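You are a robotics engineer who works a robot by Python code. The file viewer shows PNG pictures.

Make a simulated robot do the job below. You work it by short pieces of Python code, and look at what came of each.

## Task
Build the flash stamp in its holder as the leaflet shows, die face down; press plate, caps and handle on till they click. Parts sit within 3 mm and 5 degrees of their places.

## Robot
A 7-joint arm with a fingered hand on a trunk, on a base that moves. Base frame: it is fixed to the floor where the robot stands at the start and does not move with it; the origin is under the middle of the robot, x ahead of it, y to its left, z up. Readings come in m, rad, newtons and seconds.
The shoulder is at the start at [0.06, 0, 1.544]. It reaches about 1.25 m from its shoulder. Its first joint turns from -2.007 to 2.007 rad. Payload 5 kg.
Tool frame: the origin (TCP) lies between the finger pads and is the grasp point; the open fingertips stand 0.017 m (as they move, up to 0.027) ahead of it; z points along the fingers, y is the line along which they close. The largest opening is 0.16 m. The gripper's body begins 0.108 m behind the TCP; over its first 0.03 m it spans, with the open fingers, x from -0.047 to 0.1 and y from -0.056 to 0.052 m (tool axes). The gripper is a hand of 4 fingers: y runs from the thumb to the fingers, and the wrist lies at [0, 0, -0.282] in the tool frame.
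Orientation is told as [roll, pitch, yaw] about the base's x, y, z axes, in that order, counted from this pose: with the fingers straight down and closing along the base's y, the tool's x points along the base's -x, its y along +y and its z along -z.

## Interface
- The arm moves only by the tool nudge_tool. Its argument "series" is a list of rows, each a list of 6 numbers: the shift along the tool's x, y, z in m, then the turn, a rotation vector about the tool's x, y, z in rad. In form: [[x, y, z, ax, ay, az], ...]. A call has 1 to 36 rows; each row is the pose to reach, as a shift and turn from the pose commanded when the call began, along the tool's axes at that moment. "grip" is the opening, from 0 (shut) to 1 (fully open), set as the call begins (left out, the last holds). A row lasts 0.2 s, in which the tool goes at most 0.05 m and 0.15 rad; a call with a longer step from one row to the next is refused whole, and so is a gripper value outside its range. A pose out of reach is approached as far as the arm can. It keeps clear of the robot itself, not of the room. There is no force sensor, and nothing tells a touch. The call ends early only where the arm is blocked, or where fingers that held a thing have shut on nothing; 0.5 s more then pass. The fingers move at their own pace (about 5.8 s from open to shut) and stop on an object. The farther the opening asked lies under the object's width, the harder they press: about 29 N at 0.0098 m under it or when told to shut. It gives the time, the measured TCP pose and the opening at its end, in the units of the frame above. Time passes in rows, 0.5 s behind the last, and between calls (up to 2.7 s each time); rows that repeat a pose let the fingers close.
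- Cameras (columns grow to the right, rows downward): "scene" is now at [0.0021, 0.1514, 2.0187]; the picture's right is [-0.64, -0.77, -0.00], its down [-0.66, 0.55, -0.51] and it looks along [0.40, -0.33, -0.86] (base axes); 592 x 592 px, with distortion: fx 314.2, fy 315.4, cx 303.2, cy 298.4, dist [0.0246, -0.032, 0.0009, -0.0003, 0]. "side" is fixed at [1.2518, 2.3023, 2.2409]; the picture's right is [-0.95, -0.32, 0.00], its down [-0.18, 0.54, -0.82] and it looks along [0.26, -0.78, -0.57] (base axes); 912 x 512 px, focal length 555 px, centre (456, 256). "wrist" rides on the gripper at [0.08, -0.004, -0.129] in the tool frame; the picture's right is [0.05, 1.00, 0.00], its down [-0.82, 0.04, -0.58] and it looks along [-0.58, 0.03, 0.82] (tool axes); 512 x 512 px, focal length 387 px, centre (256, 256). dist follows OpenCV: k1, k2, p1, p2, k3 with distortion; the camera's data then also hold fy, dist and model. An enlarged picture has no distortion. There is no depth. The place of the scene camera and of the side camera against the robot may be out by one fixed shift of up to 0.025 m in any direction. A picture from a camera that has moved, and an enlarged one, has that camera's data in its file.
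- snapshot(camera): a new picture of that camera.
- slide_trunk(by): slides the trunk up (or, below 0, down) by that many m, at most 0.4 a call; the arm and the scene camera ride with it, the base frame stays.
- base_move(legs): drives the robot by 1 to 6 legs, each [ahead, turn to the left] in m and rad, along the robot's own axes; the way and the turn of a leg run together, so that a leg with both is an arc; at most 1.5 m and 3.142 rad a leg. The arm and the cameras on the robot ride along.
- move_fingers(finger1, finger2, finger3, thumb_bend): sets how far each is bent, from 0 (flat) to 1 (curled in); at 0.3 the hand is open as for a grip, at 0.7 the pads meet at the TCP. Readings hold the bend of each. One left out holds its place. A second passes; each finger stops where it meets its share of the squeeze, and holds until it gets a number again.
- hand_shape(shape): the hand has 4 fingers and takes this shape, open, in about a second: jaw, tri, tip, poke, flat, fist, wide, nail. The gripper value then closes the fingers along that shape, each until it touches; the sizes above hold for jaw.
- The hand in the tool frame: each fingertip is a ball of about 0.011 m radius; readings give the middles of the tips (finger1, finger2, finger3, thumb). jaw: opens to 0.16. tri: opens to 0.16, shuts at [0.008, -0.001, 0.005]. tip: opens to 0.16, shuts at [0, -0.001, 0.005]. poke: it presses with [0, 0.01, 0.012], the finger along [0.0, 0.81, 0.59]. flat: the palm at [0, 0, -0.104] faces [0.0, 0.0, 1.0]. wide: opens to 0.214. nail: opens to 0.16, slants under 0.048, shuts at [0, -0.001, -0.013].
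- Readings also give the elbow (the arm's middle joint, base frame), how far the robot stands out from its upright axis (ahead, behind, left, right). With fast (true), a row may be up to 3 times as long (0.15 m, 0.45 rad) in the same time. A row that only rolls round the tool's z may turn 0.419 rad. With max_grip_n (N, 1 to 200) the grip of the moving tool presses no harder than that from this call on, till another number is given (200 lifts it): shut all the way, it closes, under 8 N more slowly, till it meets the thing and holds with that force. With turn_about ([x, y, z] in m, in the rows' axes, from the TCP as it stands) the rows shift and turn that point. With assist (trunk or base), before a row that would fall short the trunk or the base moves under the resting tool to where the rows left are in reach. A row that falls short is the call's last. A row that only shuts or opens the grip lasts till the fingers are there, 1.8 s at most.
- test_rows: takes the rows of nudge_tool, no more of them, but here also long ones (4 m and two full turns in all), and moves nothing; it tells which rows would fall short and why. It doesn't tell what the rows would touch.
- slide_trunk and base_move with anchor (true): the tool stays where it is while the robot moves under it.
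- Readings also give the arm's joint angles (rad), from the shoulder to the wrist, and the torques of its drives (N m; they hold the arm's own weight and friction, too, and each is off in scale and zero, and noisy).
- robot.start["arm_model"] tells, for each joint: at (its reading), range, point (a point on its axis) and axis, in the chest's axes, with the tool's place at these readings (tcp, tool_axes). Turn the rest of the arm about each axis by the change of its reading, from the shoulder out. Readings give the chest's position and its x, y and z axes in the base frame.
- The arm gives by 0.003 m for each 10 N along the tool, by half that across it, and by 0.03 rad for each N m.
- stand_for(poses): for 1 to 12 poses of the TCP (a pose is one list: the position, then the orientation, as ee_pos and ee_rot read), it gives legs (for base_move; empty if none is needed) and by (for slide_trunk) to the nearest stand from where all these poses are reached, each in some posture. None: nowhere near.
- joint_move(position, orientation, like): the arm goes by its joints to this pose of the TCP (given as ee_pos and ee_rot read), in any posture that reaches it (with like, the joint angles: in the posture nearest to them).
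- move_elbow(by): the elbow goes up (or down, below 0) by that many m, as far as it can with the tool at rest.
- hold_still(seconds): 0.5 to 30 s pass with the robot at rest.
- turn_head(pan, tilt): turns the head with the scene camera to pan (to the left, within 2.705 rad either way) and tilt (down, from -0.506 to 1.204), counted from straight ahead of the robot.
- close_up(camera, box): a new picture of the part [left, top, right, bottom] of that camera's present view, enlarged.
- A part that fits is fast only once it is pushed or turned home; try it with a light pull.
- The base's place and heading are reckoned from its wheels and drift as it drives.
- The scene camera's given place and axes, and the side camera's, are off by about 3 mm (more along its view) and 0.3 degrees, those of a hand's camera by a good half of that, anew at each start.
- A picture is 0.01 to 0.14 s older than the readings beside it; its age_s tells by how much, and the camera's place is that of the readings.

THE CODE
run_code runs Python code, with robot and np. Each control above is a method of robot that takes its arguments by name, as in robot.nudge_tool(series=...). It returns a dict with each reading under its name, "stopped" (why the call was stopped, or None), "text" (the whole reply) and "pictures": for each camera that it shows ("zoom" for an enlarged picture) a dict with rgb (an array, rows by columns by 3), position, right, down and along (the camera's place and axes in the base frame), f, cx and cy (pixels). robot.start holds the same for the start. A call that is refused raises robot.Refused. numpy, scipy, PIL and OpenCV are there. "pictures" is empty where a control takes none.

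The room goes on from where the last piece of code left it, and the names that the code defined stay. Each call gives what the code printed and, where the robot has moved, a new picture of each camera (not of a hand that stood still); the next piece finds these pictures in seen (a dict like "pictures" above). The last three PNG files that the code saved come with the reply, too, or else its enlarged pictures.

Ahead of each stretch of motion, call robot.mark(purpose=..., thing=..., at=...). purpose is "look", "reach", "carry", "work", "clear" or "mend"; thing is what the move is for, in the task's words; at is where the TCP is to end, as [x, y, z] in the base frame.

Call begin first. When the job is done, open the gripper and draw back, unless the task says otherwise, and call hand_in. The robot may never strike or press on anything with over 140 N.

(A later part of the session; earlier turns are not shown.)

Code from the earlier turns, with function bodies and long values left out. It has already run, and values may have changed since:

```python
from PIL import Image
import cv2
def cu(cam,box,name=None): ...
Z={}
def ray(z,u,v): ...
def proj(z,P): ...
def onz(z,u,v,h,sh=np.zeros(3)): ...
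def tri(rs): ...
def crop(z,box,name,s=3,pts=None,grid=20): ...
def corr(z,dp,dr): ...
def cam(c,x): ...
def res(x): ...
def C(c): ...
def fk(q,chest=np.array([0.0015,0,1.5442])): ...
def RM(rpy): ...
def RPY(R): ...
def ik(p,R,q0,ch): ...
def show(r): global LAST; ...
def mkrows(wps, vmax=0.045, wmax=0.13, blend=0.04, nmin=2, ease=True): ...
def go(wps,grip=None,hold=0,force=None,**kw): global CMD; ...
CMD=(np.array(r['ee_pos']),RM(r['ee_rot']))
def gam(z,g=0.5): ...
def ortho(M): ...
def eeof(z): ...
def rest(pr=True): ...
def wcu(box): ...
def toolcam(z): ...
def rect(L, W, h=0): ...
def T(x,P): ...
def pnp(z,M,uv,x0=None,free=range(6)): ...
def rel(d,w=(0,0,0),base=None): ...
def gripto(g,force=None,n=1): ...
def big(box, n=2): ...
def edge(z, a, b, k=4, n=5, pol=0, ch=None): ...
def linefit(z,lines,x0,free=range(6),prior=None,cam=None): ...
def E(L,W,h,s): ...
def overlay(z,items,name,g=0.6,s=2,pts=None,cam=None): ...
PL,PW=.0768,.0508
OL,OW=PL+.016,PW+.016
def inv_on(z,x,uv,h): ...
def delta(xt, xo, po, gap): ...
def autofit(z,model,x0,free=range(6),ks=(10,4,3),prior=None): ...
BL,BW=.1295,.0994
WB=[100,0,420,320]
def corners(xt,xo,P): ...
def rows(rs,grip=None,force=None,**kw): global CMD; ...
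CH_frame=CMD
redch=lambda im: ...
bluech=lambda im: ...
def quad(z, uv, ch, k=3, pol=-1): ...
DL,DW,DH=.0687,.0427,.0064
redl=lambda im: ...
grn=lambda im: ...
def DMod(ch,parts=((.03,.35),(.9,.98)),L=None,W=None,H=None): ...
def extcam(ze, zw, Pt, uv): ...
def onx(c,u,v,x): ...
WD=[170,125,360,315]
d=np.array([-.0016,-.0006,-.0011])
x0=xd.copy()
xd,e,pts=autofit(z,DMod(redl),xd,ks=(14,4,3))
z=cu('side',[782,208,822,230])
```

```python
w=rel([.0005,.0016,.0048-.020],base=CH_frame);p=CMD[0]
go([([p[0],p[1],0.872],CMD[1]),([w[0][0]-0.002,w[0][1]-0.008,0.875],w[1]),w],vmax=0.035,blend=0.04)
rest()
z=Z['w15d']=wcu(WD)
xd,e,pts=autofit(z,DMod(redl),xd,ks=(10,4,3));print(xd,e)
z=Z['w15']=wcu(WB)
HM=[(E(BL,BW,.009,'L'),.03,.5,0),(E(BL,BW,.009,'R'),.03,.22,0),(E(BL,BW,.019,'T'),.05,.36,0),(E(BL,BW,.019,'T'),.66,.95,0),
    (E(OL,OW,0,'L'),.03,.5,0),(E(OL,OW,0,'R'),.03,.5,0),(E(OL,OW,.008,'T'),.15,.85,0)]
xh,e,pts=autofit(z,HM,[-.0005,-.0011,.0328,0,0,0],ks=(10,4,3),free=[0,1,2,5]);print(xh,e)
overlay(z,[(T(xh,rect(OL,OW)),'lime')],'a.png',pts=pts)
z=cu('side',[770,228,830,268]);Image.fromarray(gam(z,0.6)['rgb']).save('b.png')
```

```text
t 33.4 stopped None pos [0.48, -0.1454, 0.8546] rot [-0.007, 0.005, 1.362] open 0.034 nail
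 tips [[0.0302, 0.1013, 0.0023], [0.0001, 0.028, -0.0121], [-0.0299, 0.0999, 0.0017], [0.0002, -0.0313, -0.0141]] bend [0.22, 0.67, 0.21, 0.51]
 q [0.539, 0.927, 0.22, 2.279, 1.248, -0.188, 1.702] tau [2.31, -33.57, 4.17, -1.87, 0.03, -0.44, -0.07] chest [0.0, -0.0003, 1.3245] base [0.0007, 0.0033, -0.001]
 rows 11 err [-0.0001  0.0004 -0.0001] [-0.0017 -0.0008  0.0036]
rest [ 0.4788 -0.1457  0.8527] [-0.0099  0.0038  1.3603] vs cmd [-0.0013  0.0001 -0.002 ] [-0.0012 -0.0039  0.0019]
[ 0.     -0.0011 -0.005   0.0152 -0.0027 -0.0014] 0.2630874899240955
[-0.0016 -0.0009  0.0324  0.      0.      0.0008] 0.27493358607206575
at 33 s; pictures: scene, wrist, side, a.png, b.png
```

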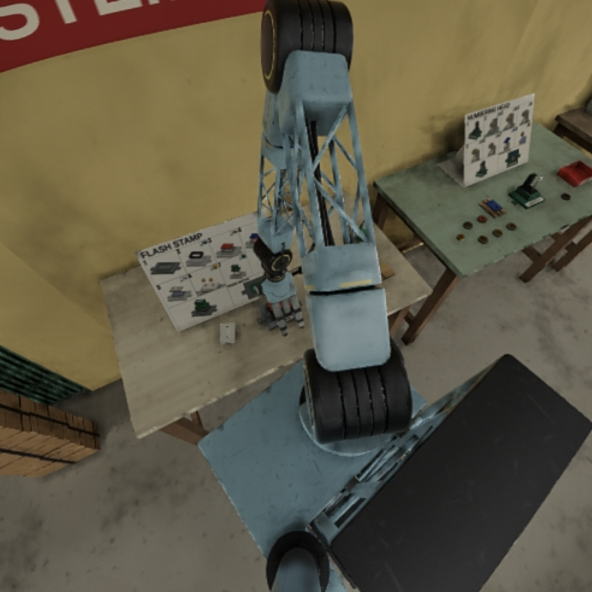

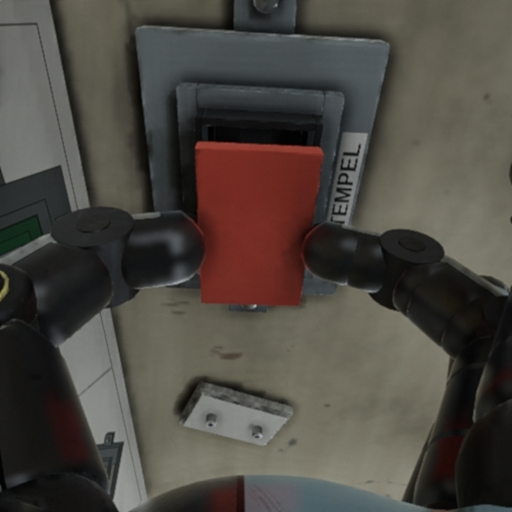

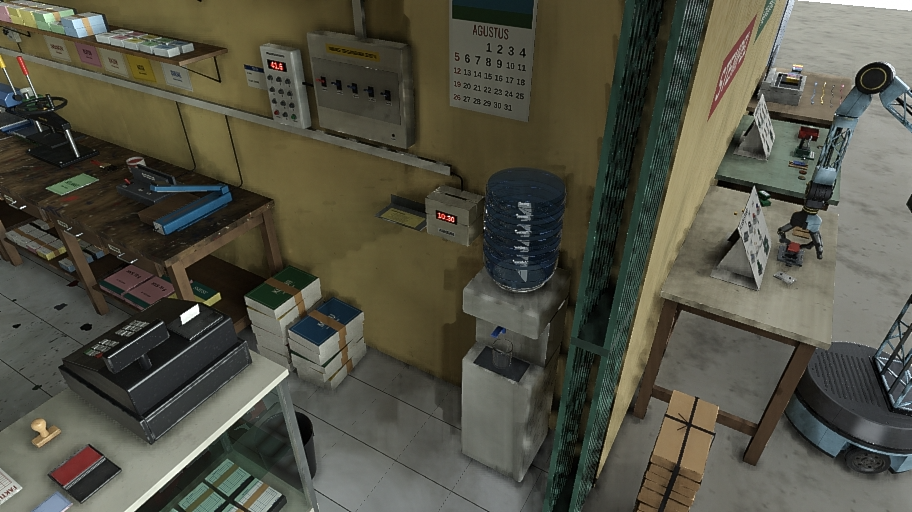

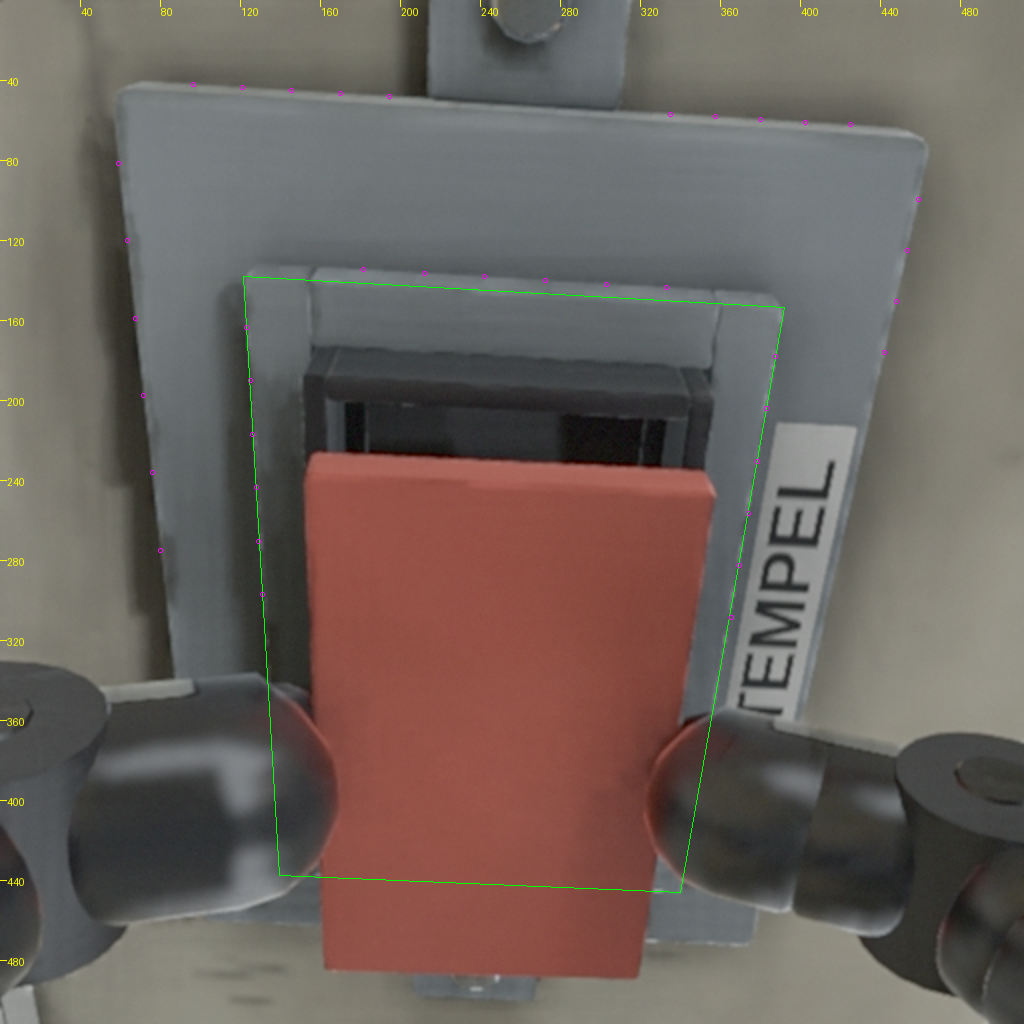

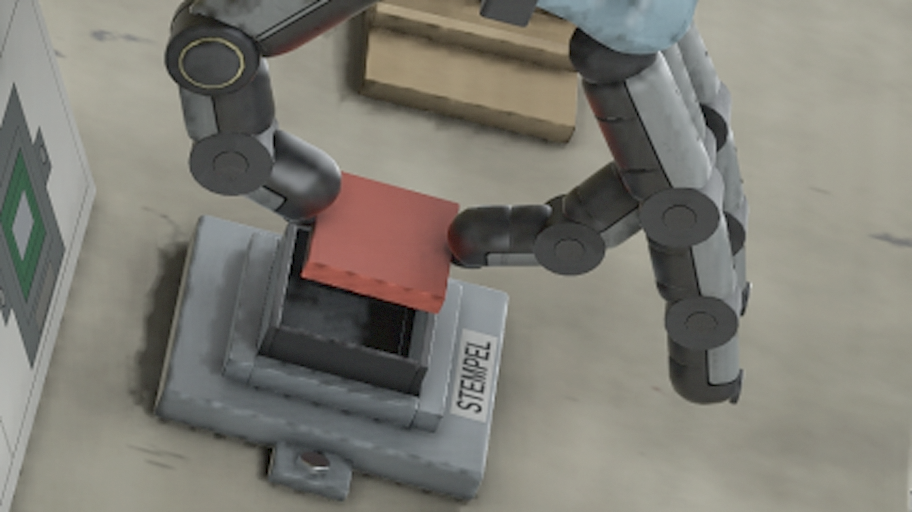

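```python
HM=[(E(BL,BW,.009,'L'),.03,.45,0),(E(BL,BW,.009,'R'),.03,.22,0),(E(BL,BW,.019,'T'),.05,.36,0),(E(BL,BW,.019,'T'),.66,.95,0),
    (E(OL,OW,0,'L'),.03,.4,0),(E(OL,OW,0,'R'),.03,.12,0),(E(OL,OW,.008,'T'),.15,.85,0),(E(BL,BW,.009,'B'),.12,.19,0),(E(BL,BW,.009,'B'),.83,.88,0)]
HM2=HM+[(E(OL,OW,0,'R'),.12,.45,0),(E(BL,BW,.009,'B'),.88,.97,0)]
x7,e,_=autofit(Z['w7'],HM+[(E(BL,BW,.009,'B'),.2,.38,0),(E(BL,BW,.009,'B'),.62,.82,0)],[0,.0005,.0176,0,0,0],ks=(5,3,3));print(x7,e)
FL,FW=.0756,.0496;IL,IW=FL-.006,FW-.006
z=Z['w7']
print('T in',inv_on(z,x7,edge(z,(190,215.5),(325,223.5),k=3,pol=-1),-.0112)[:,0])
print('B out',inv_on(z,x7,edge(z,(175,466.5),(320,471.5),k=3,pol=-1),-.0112)[:,0])
print('L out',inv_on(z,x7,edge(z,(150.5,205),(153,290),k=3,pol=-1),-.0112)[:,1])
print('R out',inv_on(z,x7,edge(z,(374,218),(365,275),k=3,pol=1),-.0112)[:,1])
print('ledge L',inv_on(z,x7,edge(z,(183,222),(186,408),k=3,pol=1),.0065)[:,:2].T)
print('ledge R',inv_on(z,x7,[(334,226),(309.5,414)],.0065)[:,:2].T)
print(inv_on(z,x7,[(160,466),(332.5,472)],-.0112))
z=Z['w15'];xh,e,pts=autofit(z,HM2,xh,ks=(4,3,3));print(xh,e)
print('T in',inv_on(z,xh,edge(z,(190,202),(278,206),k=3,pol=-1),-.0112)[:,0])
print('L out',inv_on(z,xh,edge(z,(152,190),(153,226),k=3,pol=-1,n=2),-.0112)[:,1])
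print('R out',inv_on(z,xh,edge(z,(356.5,198),(352,232),k=3,pol=1,n=2),-.0112)[:,1])
```

```text
[-0.0001  0.0005  0.0175 -0.0102 -0.001  -0.003 ] 0.41683612456635155
T in [0.0353 0.0356 0.0354 0.0356 0.0357]
B out [-0.0376 -0.0375 -0.0374 -0.0373 -0.0373]
L out [-0.0248 -0.0247 -0.0246 -0.0246 -0.0247]
R out [0.0246 0.0248 0.0248 0.0246 0.0246]
ledge L [[ 0.0232  0.0131  0.0022 -0.0095 -0.0222]
 [-0.0192 -0.0192 -0.0192 -0.0192 -0.0193]]
ledge R [[ 0.0289 -0.0291]
 [ 0.0186  0.0186]]
[[-0.0373 -0.0249 -0.0112]
 [-0.0366  0.0248 -0.0112]]
[-0.0017 -0.001   0.0327 -0.0108  0.0059 -0.0001] 0.37466891166652294
T in [0.0358 0.0355 0.0356 0.0356 0.0356]
L out [-0.0248 -0.0248]
R out [0.0245 0.0245]
at 33 s; pictures: none, as the robot has not moved
```

```python
FO=np.array([.00055,-.0001,-.0112])
def framepose(xh): return np.r_[T(xh,FO),xh[3:6]]
xh,e,pts=autofit(Z['w15'],HM2,np.r_[xh[:3],-.003,0,0],ks=(4,3,3),free=[0,1,2,5]);print(xh,e)
xF=framepose(xh)
d=xF[:3]-T(xd,np.array([0,0,DH]))-[0,0,.003];print(d,xF[5]-xd[5])
go([rel(d)],vmax=0.008)
rest()
def meas(xh,xd,ch,model=None,hm=None):
    z=Z['d']=wcu(WD);xd,e,p1=autofit(z,model or DMod(ch),xd,ks=(8,4,3));print('part',xd,e)
    z=Z['h']=wcu(WB);xh,e,p2=autofit(z,hm or HM2,xh,ks=(10,4,3),prior=lambda x:[(x[3]+.003)/.003,(x[4]+.001)/.003]);print('holder',xh,e)
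    return xh,xd,p1,p2
x0=xh.copy();x0[:3]-=d
xh,xd,p1,p2=meas(x0,xd,redl)
xF=framepose(xh);print(corners(xF,xd,rect(DL,DW,DH))*1000)
overlay(Z['h'],[(T(xF,rect(FL,FW)),'lime')],'a.png',pts=p2)
z=wcu([165,110,365,310]);overlay(z,[(T(xF,rect(IL,IW)),'lime')],'b.png',g=0.45)
z=cu('side',[778,238,818,260]);Image.fromarray(gam(z,0.6)['rgb']).save('c.png')
```

```text
[-0.0017 -0.0009  0.0326 -0.003   0.      0.0008] 0.5036792280913581
[-0.0011  0.0001  0.017 ] 0.002245343225368084
t 34.4 stopped None pos [0.48, -0.1437, 0.8367] rot [-0.007, 0.005, 1.362] open 0.034 nail
 tips [[0.0302, 0.1013, 0.0023], [0.0001, 0.028, -0.0121], [-0.0299, 0.0999, 0.0017], [0.0002, -0.0313, -0.0141]] bend [0.22, 0.67, 0.21, 0.51]
 q [0.578, 0.974, 0.258, 2.264, 1.189, -0.232, 1.74] tau [2.36, -35.02, 4.49, -1.2, 0.14, -0.59, -0.06] chest [0.0001, -0.0005, 1.3244] base [0.0007, 0.0033, -0.001]
 rows 4 err [-0.0003  0.0011 -0.0009] [-0.0017 -0.0008  0.0036]
rest [ 0.4788 -0.1455  0.836 ] [-0.0072  0.0013  1.36  ] vs cmd [-0.0015 -0.0008 -0.0017] [ 0.0019 -0.0017  0.0015]
part [ 0.0001 -0.001  -0.0052  0.0164 -0.0021 -0.0011] 0.14079504510262647
holder [-0.0007 -0.0013  0.0141 -0.0014 -0.0081 -0.0005] 1.5966432434482374
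[[ 34.4354 -21.0628  -2.2338]
 [ 34.4655  21.6304  -1.4706]
 [-34.2332  21.6716  -1.0598]
 [-34.2634 -21.0215  -1.8229]]
at 34 s; pictures: scene, wrist, side, a.png, b.png, c.png
```

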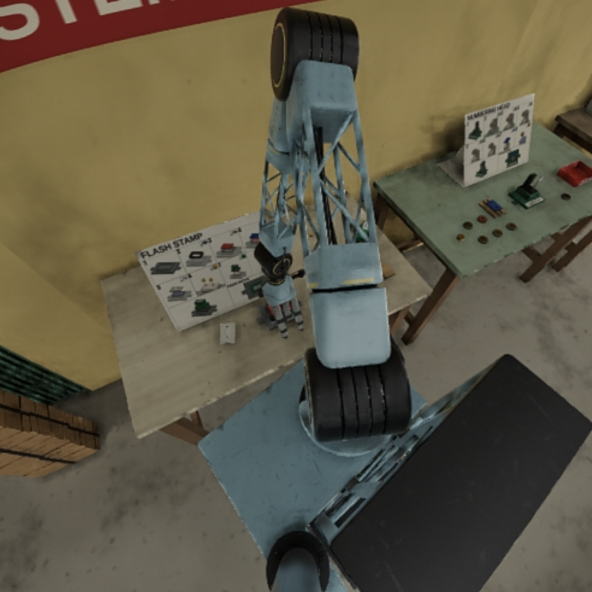

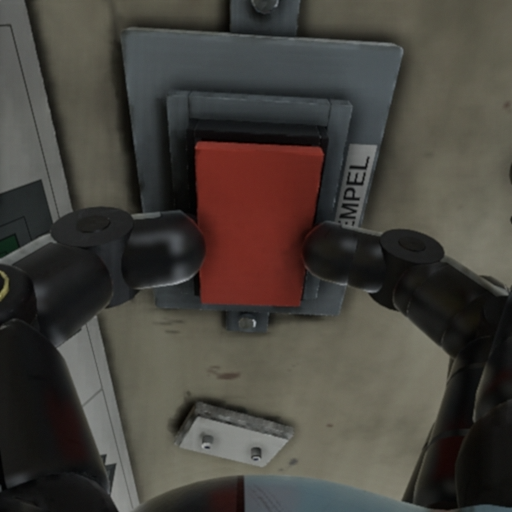

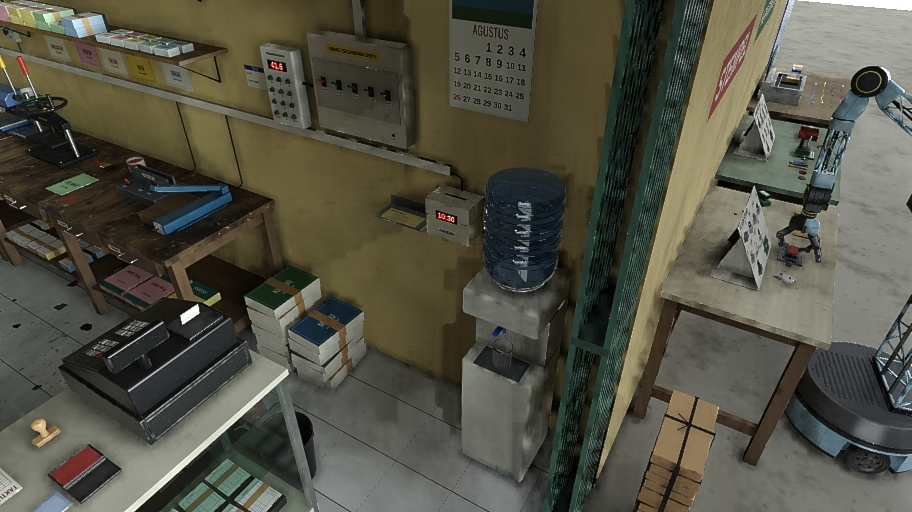

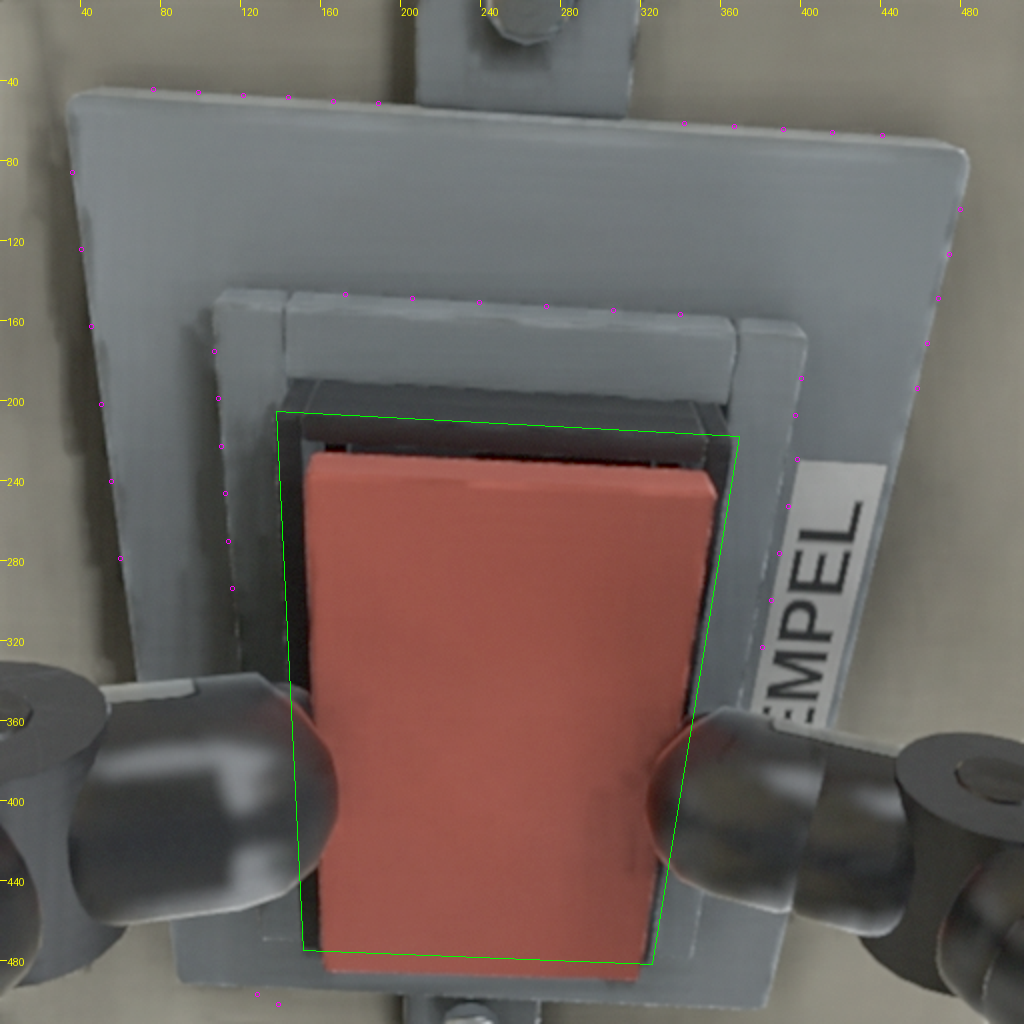

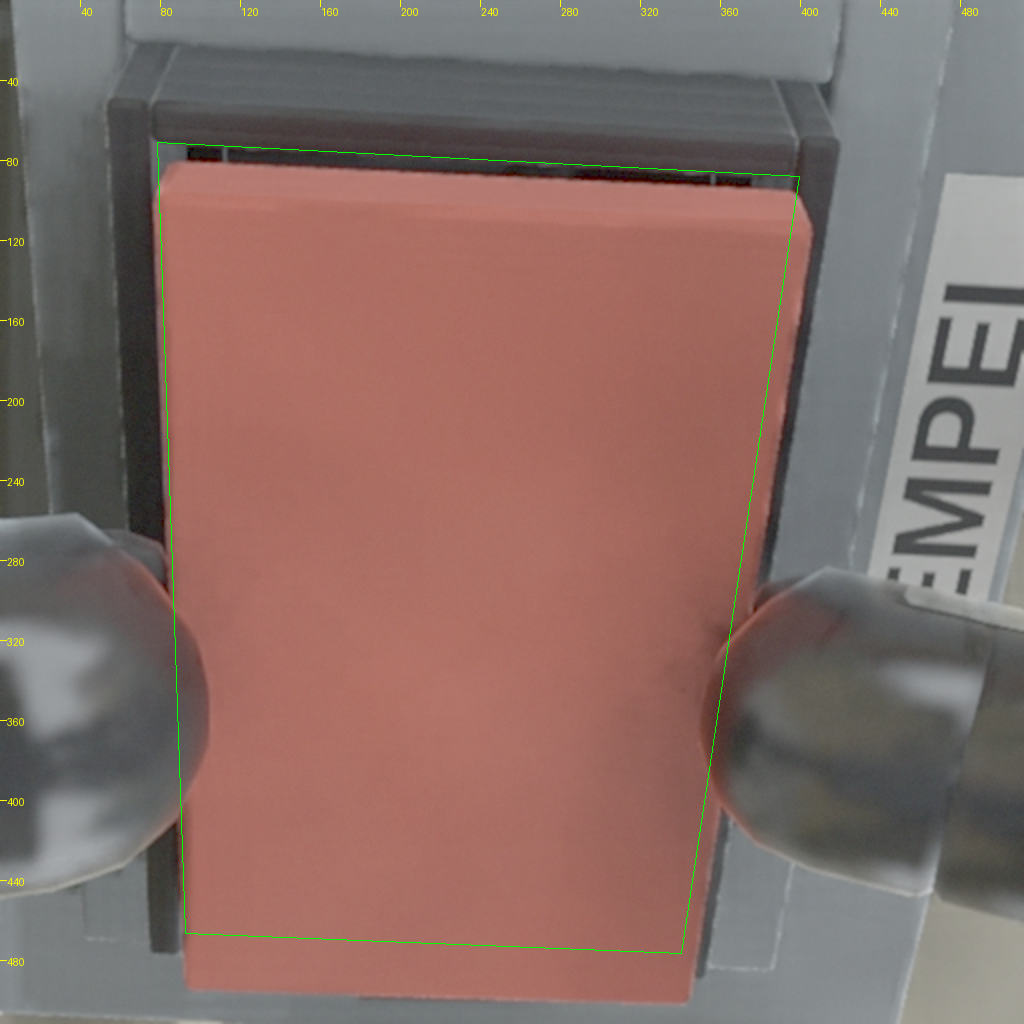

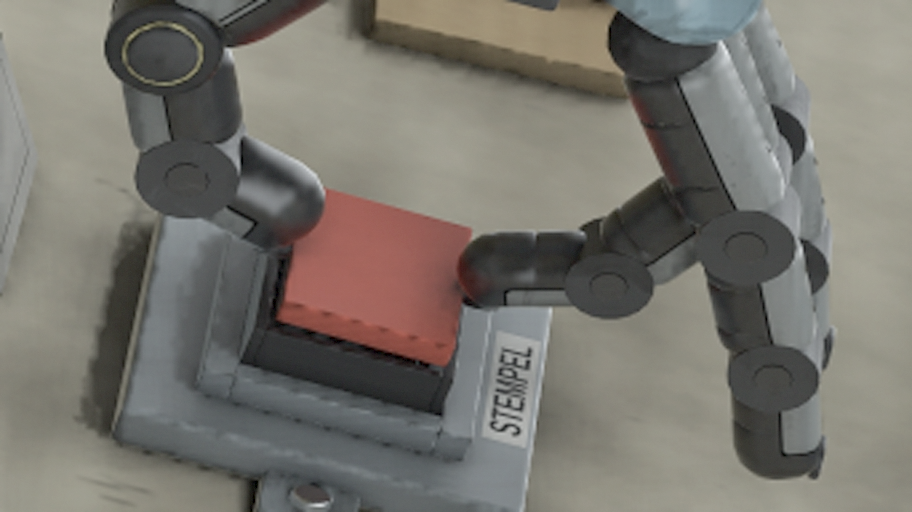

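```python
WF=[165,110,365,310]
def framefit(z,x0,BLc,BRc):
    x=np.array(x0,float)
    for k in(4,3):
        ls=[]
        for AB,t0,t1,pol in[(E(FL,FW,.0003,'L'),.03,.35,-1),(E(FL,FW,.0003,'L'),.9,.99,-1),(E(FL,FW,.0003,'R'),.03,.42,1),(E(FL,FW,.0003,'R'),.85,.99,1)]:
            a,b=proj(toolcam(z),T(x,np.array([AB[0]+(AB[1]-AB[0])*t for t in(t0,t1)])));ls.append((AB,edge(z,a,b,k=k,n=4 if t0<.5 else 2,pol=pol)))
        AB=E(IL,IW,.0003,'T');a,b=proj(toolcam(z),T(x,np.array([AB[0]+(AB[1]-AB[0])*t for t in(.12,.85)])));ls.append((AB,edge(z,a,b,k=3,n=4,pol=1)))
        ls.append((E(FL,FW,.0003,'B'),np.array([BLc,BRc]*2)))
        x,e=linefit(z,ls,x,prior=lambda x:[(x[3]+.003)/.003,(x[4]+.002)/.003])
    return x,e,np.concatenate([l[1] for l in ls])
z=Z['f']=wcu(WF)
xF2,e,pts=framefit(z,xF,(82,476.5),(350,489));print(xF2,e,xF)
print(pnp(z,rect(FL,FW),[(54,50),(419.5,69),(352.5,489),(75.5,476.5)]))
print(corners(xF2,xd,rect(DL,DW,DH))*1000)
overlay(z,[],'a.png',g=0.45,pts=pts)
z=wcu([185,115,271,201]);overlay(z,[],'b.png',g=0.45)
z=wcu([255,115,341,201]);overlay(z,[],'c.png',g=0.45)
```

```text
[-0.0006 -0.0019  0.0037 -0.0043 -0.0033  0.0003] 0.28352941361678036 [-0.     -0.0015  0.0029 -0.0014 -0.0081 -0.0005]
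(array([-0.0008, -0.0019,  0.0044, -0.0072, -0.0096, -0.0019]), np.float64(0.21403018430708326))
[[ 34.9949 -20.642   -2.9453]
 [ 35.055   22.0487  -2.0605]
 [-33.6449  22.1437  -1.9789]
 [-33.705  -20.5471  -2.8637]]
at 34 s; pictures: a.png, b.png, c.png
```

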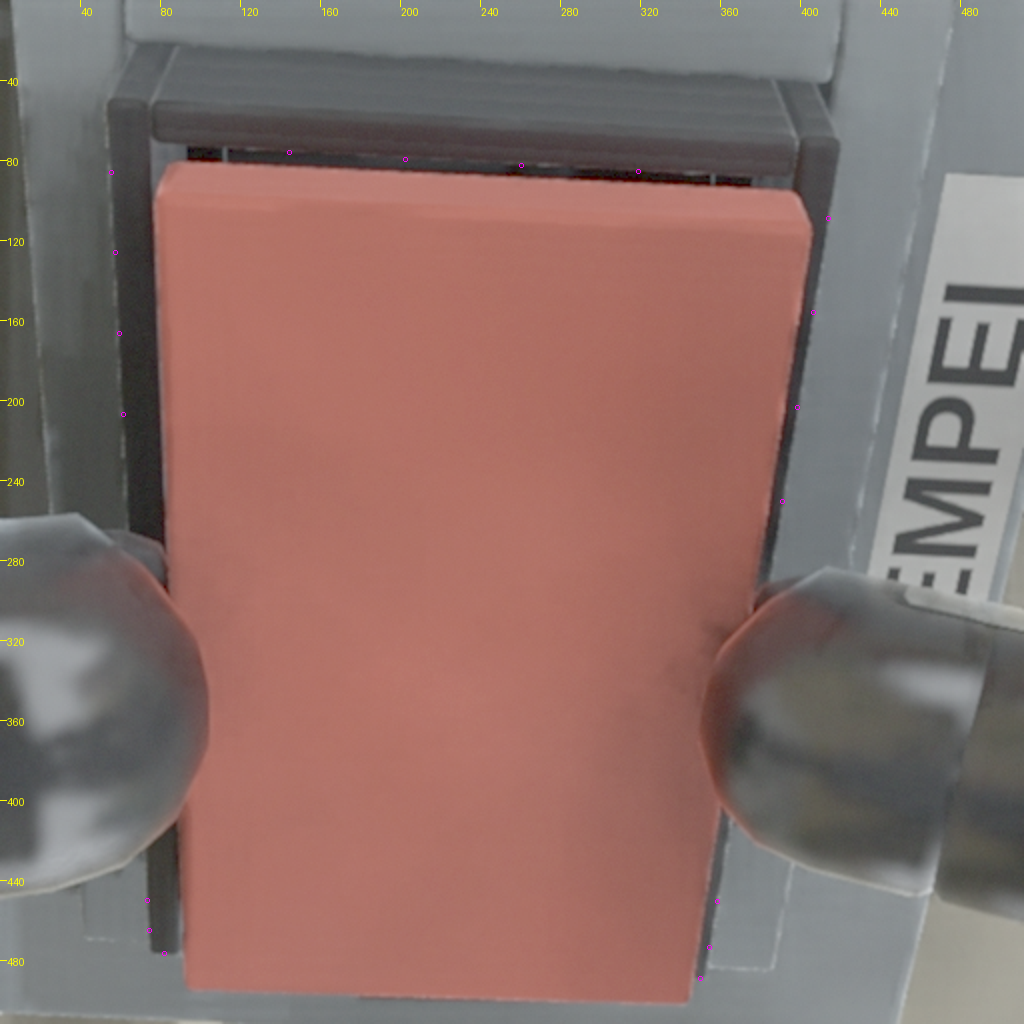

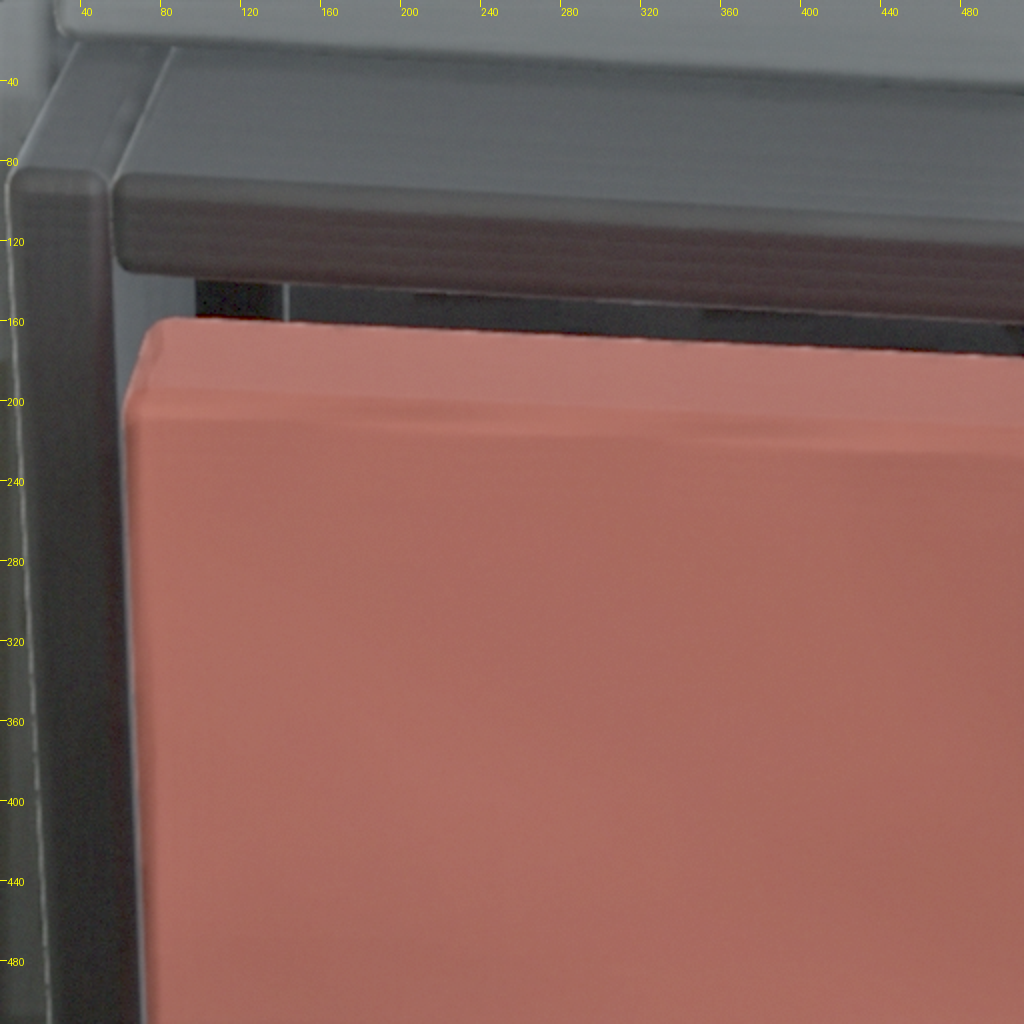

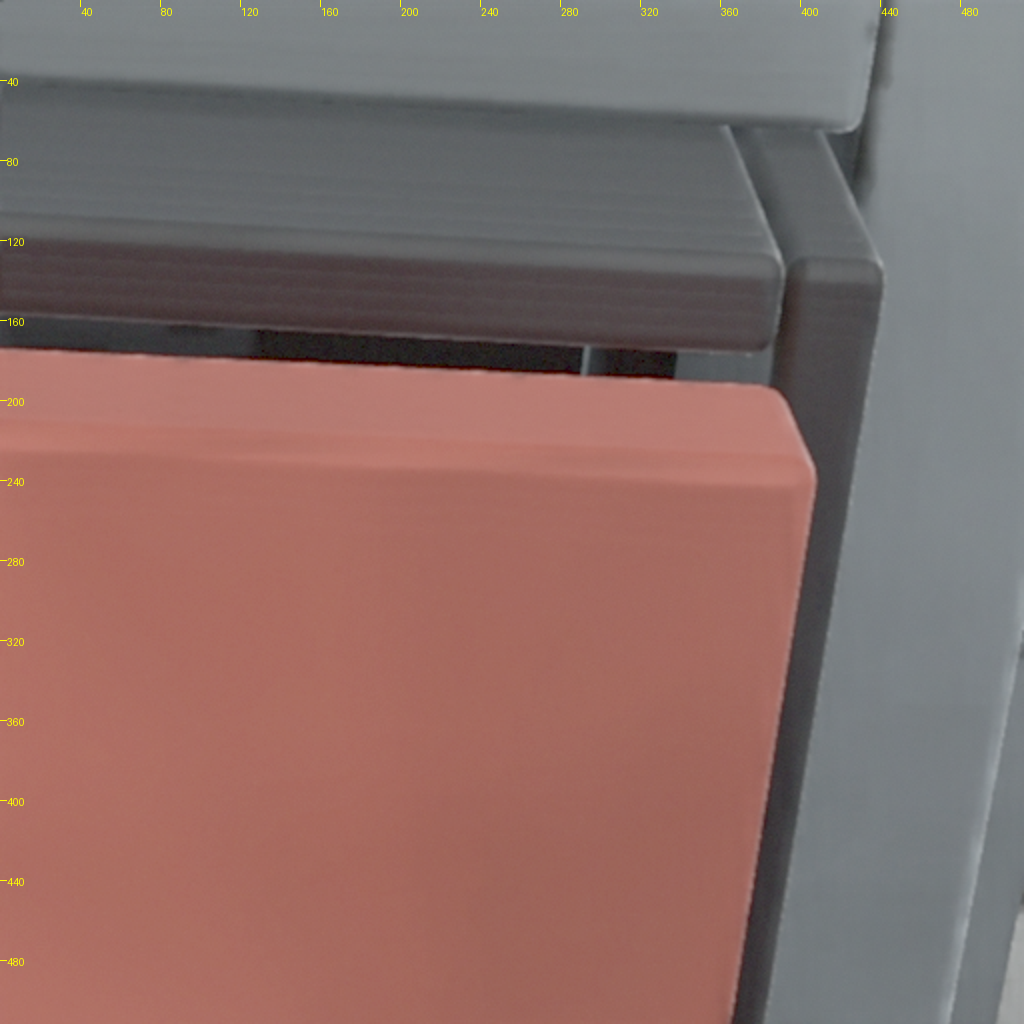

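```python
def track(za,zb,boxes,sr=22):
    # shift of small patches from picture a to picture b
    out=[];A=np.sqrt(za['rgb'].astype(np.float32).mean(2));B=np.sqrt(zb['rgb'].astype(np.float32).mean(2))
    for x0,y0,x1,y1 in boxes:
        X0=max(0,x0-sr);Y0=max(0,y0-sr);m=cv2.matchTemplate(B[Y0:y1+sr,X0:x1+sr],A[y0:y1,x0:x1],cv2.TM_CCOEFF_NORMED)
        m=cv2.resize(m,None,fx=8,fy=8,interpolation=cv2.INTER_CUBIC);_,v,_,l=cv2.minMaxLoc(m)
        out.append([X0+(l[0]+.5)/8-.5-x0,Y0+(l[1]+.5)/8-.5-y0,v])
    return np.array(out)
def framefit(z,x0):
    m=[(E(FL,FW,.0003,'L'),.03,.35,-1),(E(FL,FW,.0003,'L'),.9,.98,-1),(E(FL,FW,.0003,'R'),.03,.42,1),(E(FL,FW,.0003,'R'),.85,.98,1),
       (E(FL,FW,.0003,'B'),.008,.04,-1),(E(FL,FW,.0003,'B'),.978,.995,-1),(E(PL-.0012,PW,.0115,'T'),.12,.88,1)]
    return autofit(z,m,x0,ks=(7,4,3),prior=lambda x:[(x[3]+.003)/.003,(x[4]+.002)/.003])
print(framefit(Z['f'],xF2)[:2])
d=np.array([-.00045,-.00075,.0012]);rows([d])
z=Z['f']=wcu(WF);x0=xF2.copy();x0[:3]-=d
xF2,e,pts=framefit(z,x0);print(xF2,e)
xd,e,p1=autofit(z,DMod(redl),xd,ks=(8,4,3));print(xd,e)
print(corners(xF2,xd,rect(DL,DW,DH))*1000)
overlay(z,[],'a.png',g=0.45,pts=np.r_[pts,p1])
z=wcu([185,100,335,250]);overlay(z,[],'b.png',g=0.45)
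```

```text
(array([ 0.0002, -0.0019,  0.0033, -0.0035, -0.0134,  0.0005]), np.float64(0.915793111624089))
t 34.9 stopped None pos [0.4799, -0.1436, 0.8354] rot [-0.007, 0.005, 1.362] open 0.034 nail
 tips [[0.0302, 0.1013, 0.0023], [0.0001, 0.028, -0.0121], [-0.0299, 0.0999, 0.0017], [0.0002, -0.0313, -0.0141]] bend [0.22, 0.67, 0.21, 0.51]
 q [0.578, 0.977, 0.26, 2.262, 1.187, -0.234, 1.742] tau [2.3, -34.2, 4.41, -1.29, 0.21, -0.5, 0.02] chest [0.0003, -0.0003, 1.3244] base [0.0007, 0.0033, -0.001]
[-0.0002 -0.0012  0.0031 -0.0035  0.006   0.0001] 0.6459819435117038
[ 0.0001 -0.0011 -0.0052  0.0141 -0.0009 -0.0009] 0.13445833594854772
[[ 34.7072 -21.3245  -2.0449]
 [ 34.7452  21.3688  -1.2926]
 [-33.9532  21.4383  -1.7648]
 [-33.9911 -21.2551  -2.5171]]
at 35 s; pictures: scene, wrist, side, a.png, b.png
```

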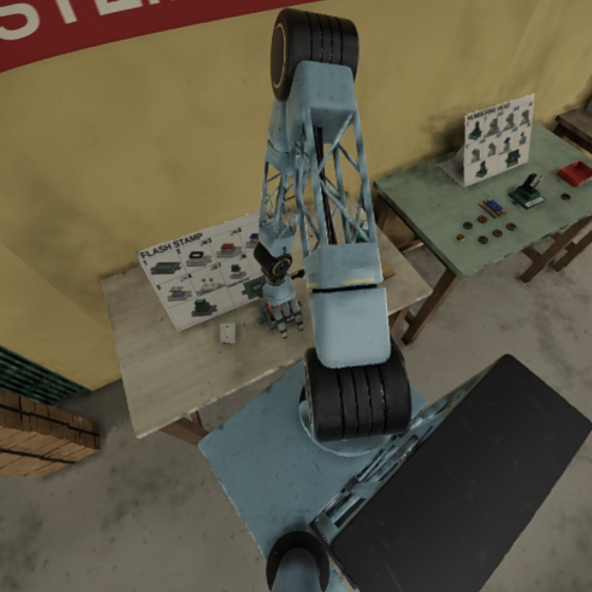

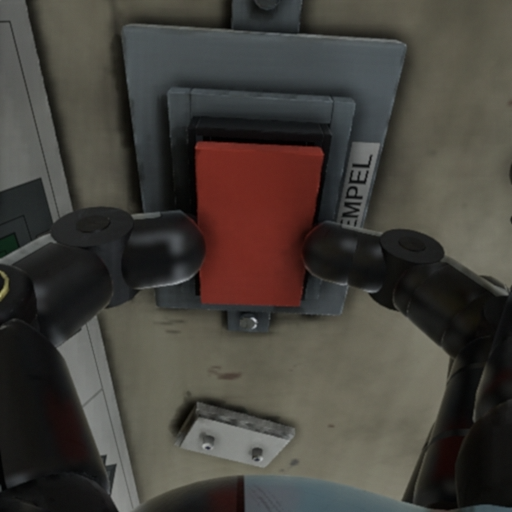

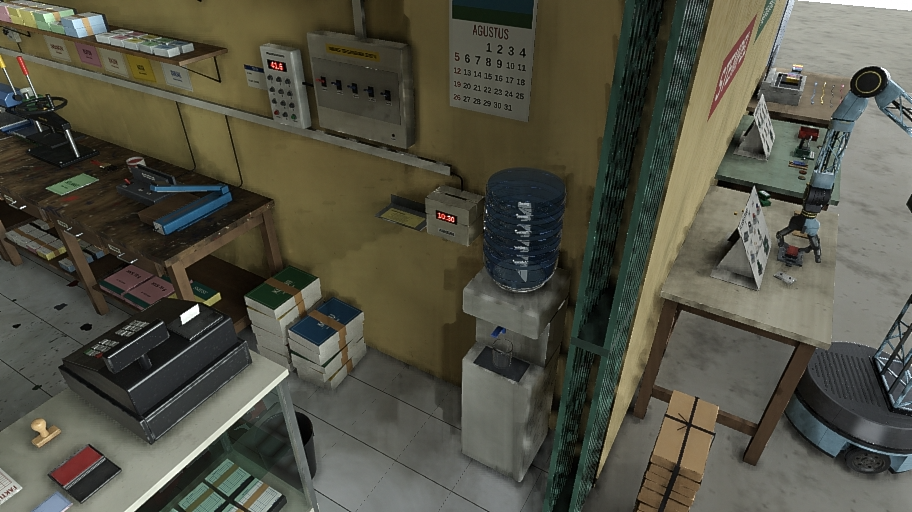

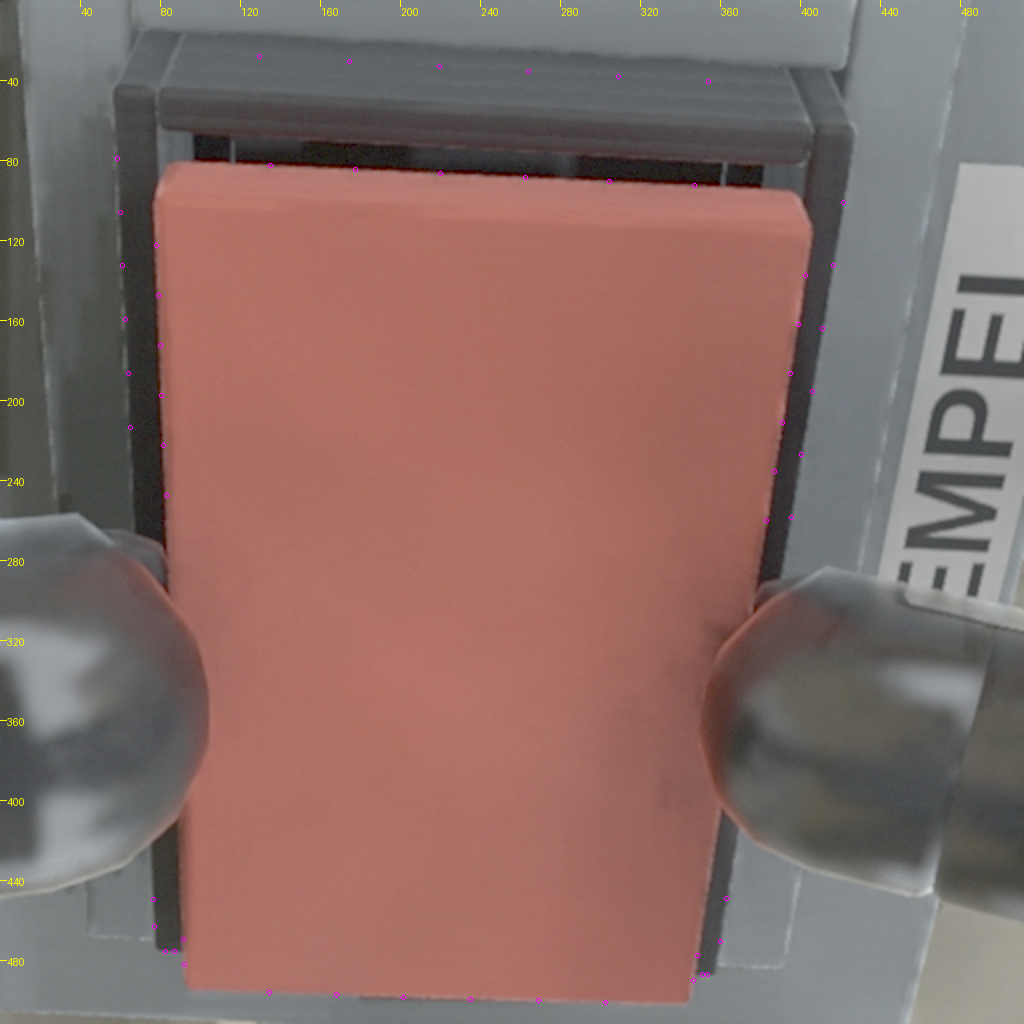

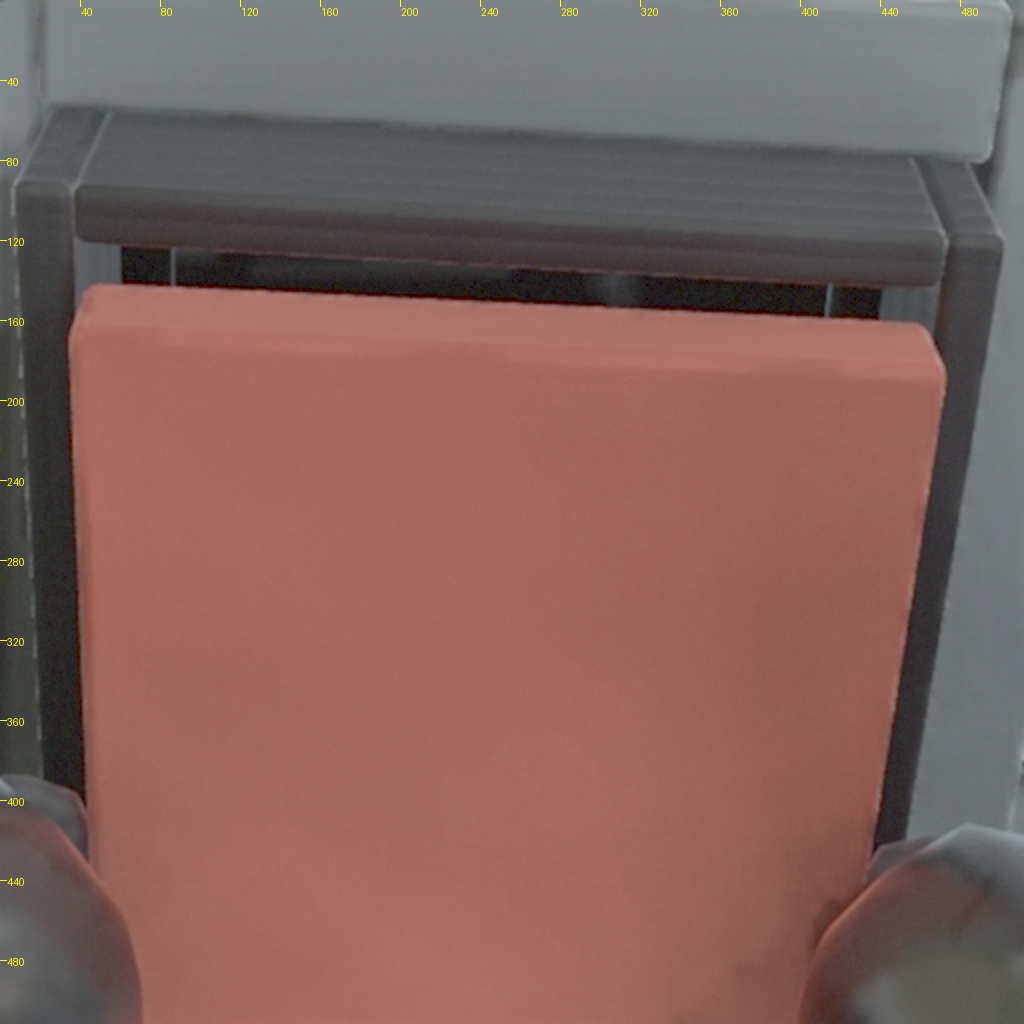

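```python
def framefit(z,x0,ks=(8,4,3)):
    m=[(E(FL,FW,.0003,'L'),.03,.35,-1),(E(FL,FW,.0003,'L'),.9,.98,-1),(E(FL,FW,.0003,'R'),.03,.42,1),(E(FL,FW,.0003,'R'),.85,.98,1),
       (E(FL,FW,.0003,'B'),.008,.04,-1),(E(FL,FW,.0003,'B'),.978,.995,-1),(E(IL,IW,.0003,'T'),.12,.88,1)]
    return autofit(z,m,x0,ks=ks,prior=lambda x:[(x[3]+.003)/.002,(x[4]+.002)/.002])
z=Z['f'];x0=np.array([.0007,-.0012,.0027,-.003,-.002,0])
xF2,e,pts=framefit(z,x0);print(xF2,e)
print(corners(xF2,xd,rect(DL,DW,DH))*1000)
zh=wcu(WB);x0=xF2.copy();x0[:3]-=FO
xh,e,p2=autofit(zh,HM2,x0,ks=(4,3),prior=lambda x:[(x[3]+.003)/.003,(x[4]+.001)/.003]);print(framepose(xh),e)
overlay(z,[],'a.png',g=0.45,pts=pts)
```

```text
[ 0.0006 -0.0012  0.0026 -0.0033 -0.0027  0.0004] 0.2268770030536228
[[ 33.8029 -21.328   -1.9143]
 [ 33.8583  21.3656  -1.1733]
 [-34.8415  21.4527  -1.0525]
 [-34.897  -21.2408  -1.7935]]
[ 0.0009 -0.0012  0.0027 -0.0069 -0.001   0.0017] 0.499117424600208
at 35 s; pictures: a.png
```

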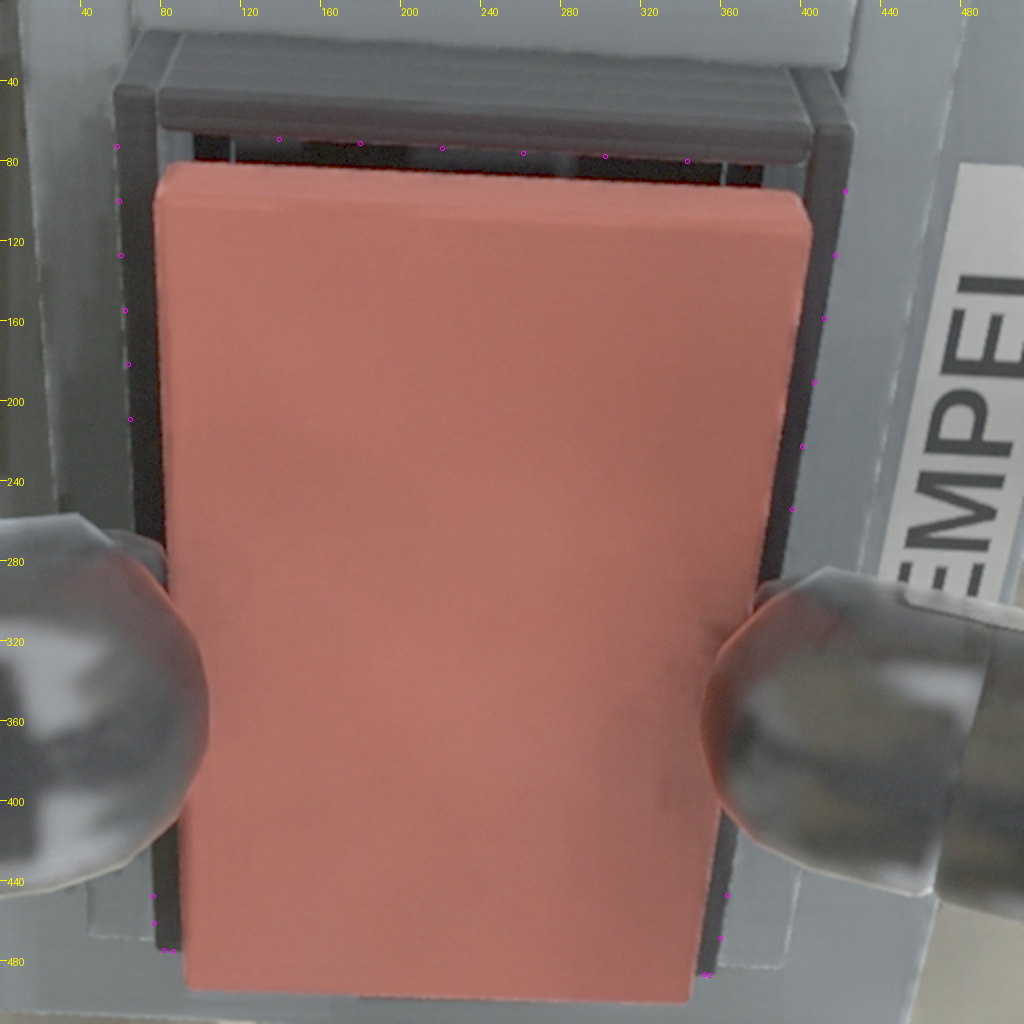

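```python
def step(d,ch,dims,model=None,w=(0,0,0),n=1):
    global xF2,xd
    d=np.array(d,float);rows([np.r_[d*(i+1)/n,np.array(w)*(i+1)/n] for i in range(n)])
    z=Z['f']=wcu(WF);x0=xF2.copy();x0[:3]-=d
    xF2,e,pts=framefit(z,x0);print('frame',xF2,e)
    xd,e,p1=autofit(z,model or DMod(ch),xd,ks=(8,4,3));print('part',xd,e)
    c=corners(xF2,xd,rect(*dims))*1000;print(c,c.mean(0))
    overlay(z,[],'a.png',g=0.45,pts=np.r_[pts,p1])
step([.0005,0,.0007],redl,(DL,DW,DH))
```

```text
t 35.2 stopped None pos [0.4799, -0.1437, 0.8356] rot [-0.007, 0.005, 1.362] open 0.034 nail
 tips [[0.0302, 0.1013, 0.0023], [0.0001, 0.028, -0.0121], [-0.0299, 0.0999, 0.0017], [0.0002, -0.0313, -0.0141]] bend [0.22, 0.67, 0.21, 0.51]
 q [0.578, 0.977, 0.26, 2.262, 1.187, -0.234, 1.742] tau [1.86, -34.72, 3.3, -1.2, 0.2, -0.44, -0.13] chest [0.0002, -0.0003, 1.3245] base [0.0007, 0.0033, -0.001]
frame [ 0.0005 -0.0011  0.0028 -0.0034 -0.0025  0.0002] 0.2249350895636159
part [ 0.0001 -0.0011 -0.0052  0.0117 -0.0009 -0.0011] 0.15675286338712482
[[ 33.9131 -21.4271  -1.9748]
 [ 33.9694  21.268   -1.3293]
 [-34.7305  21.3568  -1.2212]
 [-34.7867 -21.3382  -1.8667]] [-0.4087 -0.0351 -1.598 ]
at 35 s; pictures: scene, wrist, side, a.png
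```

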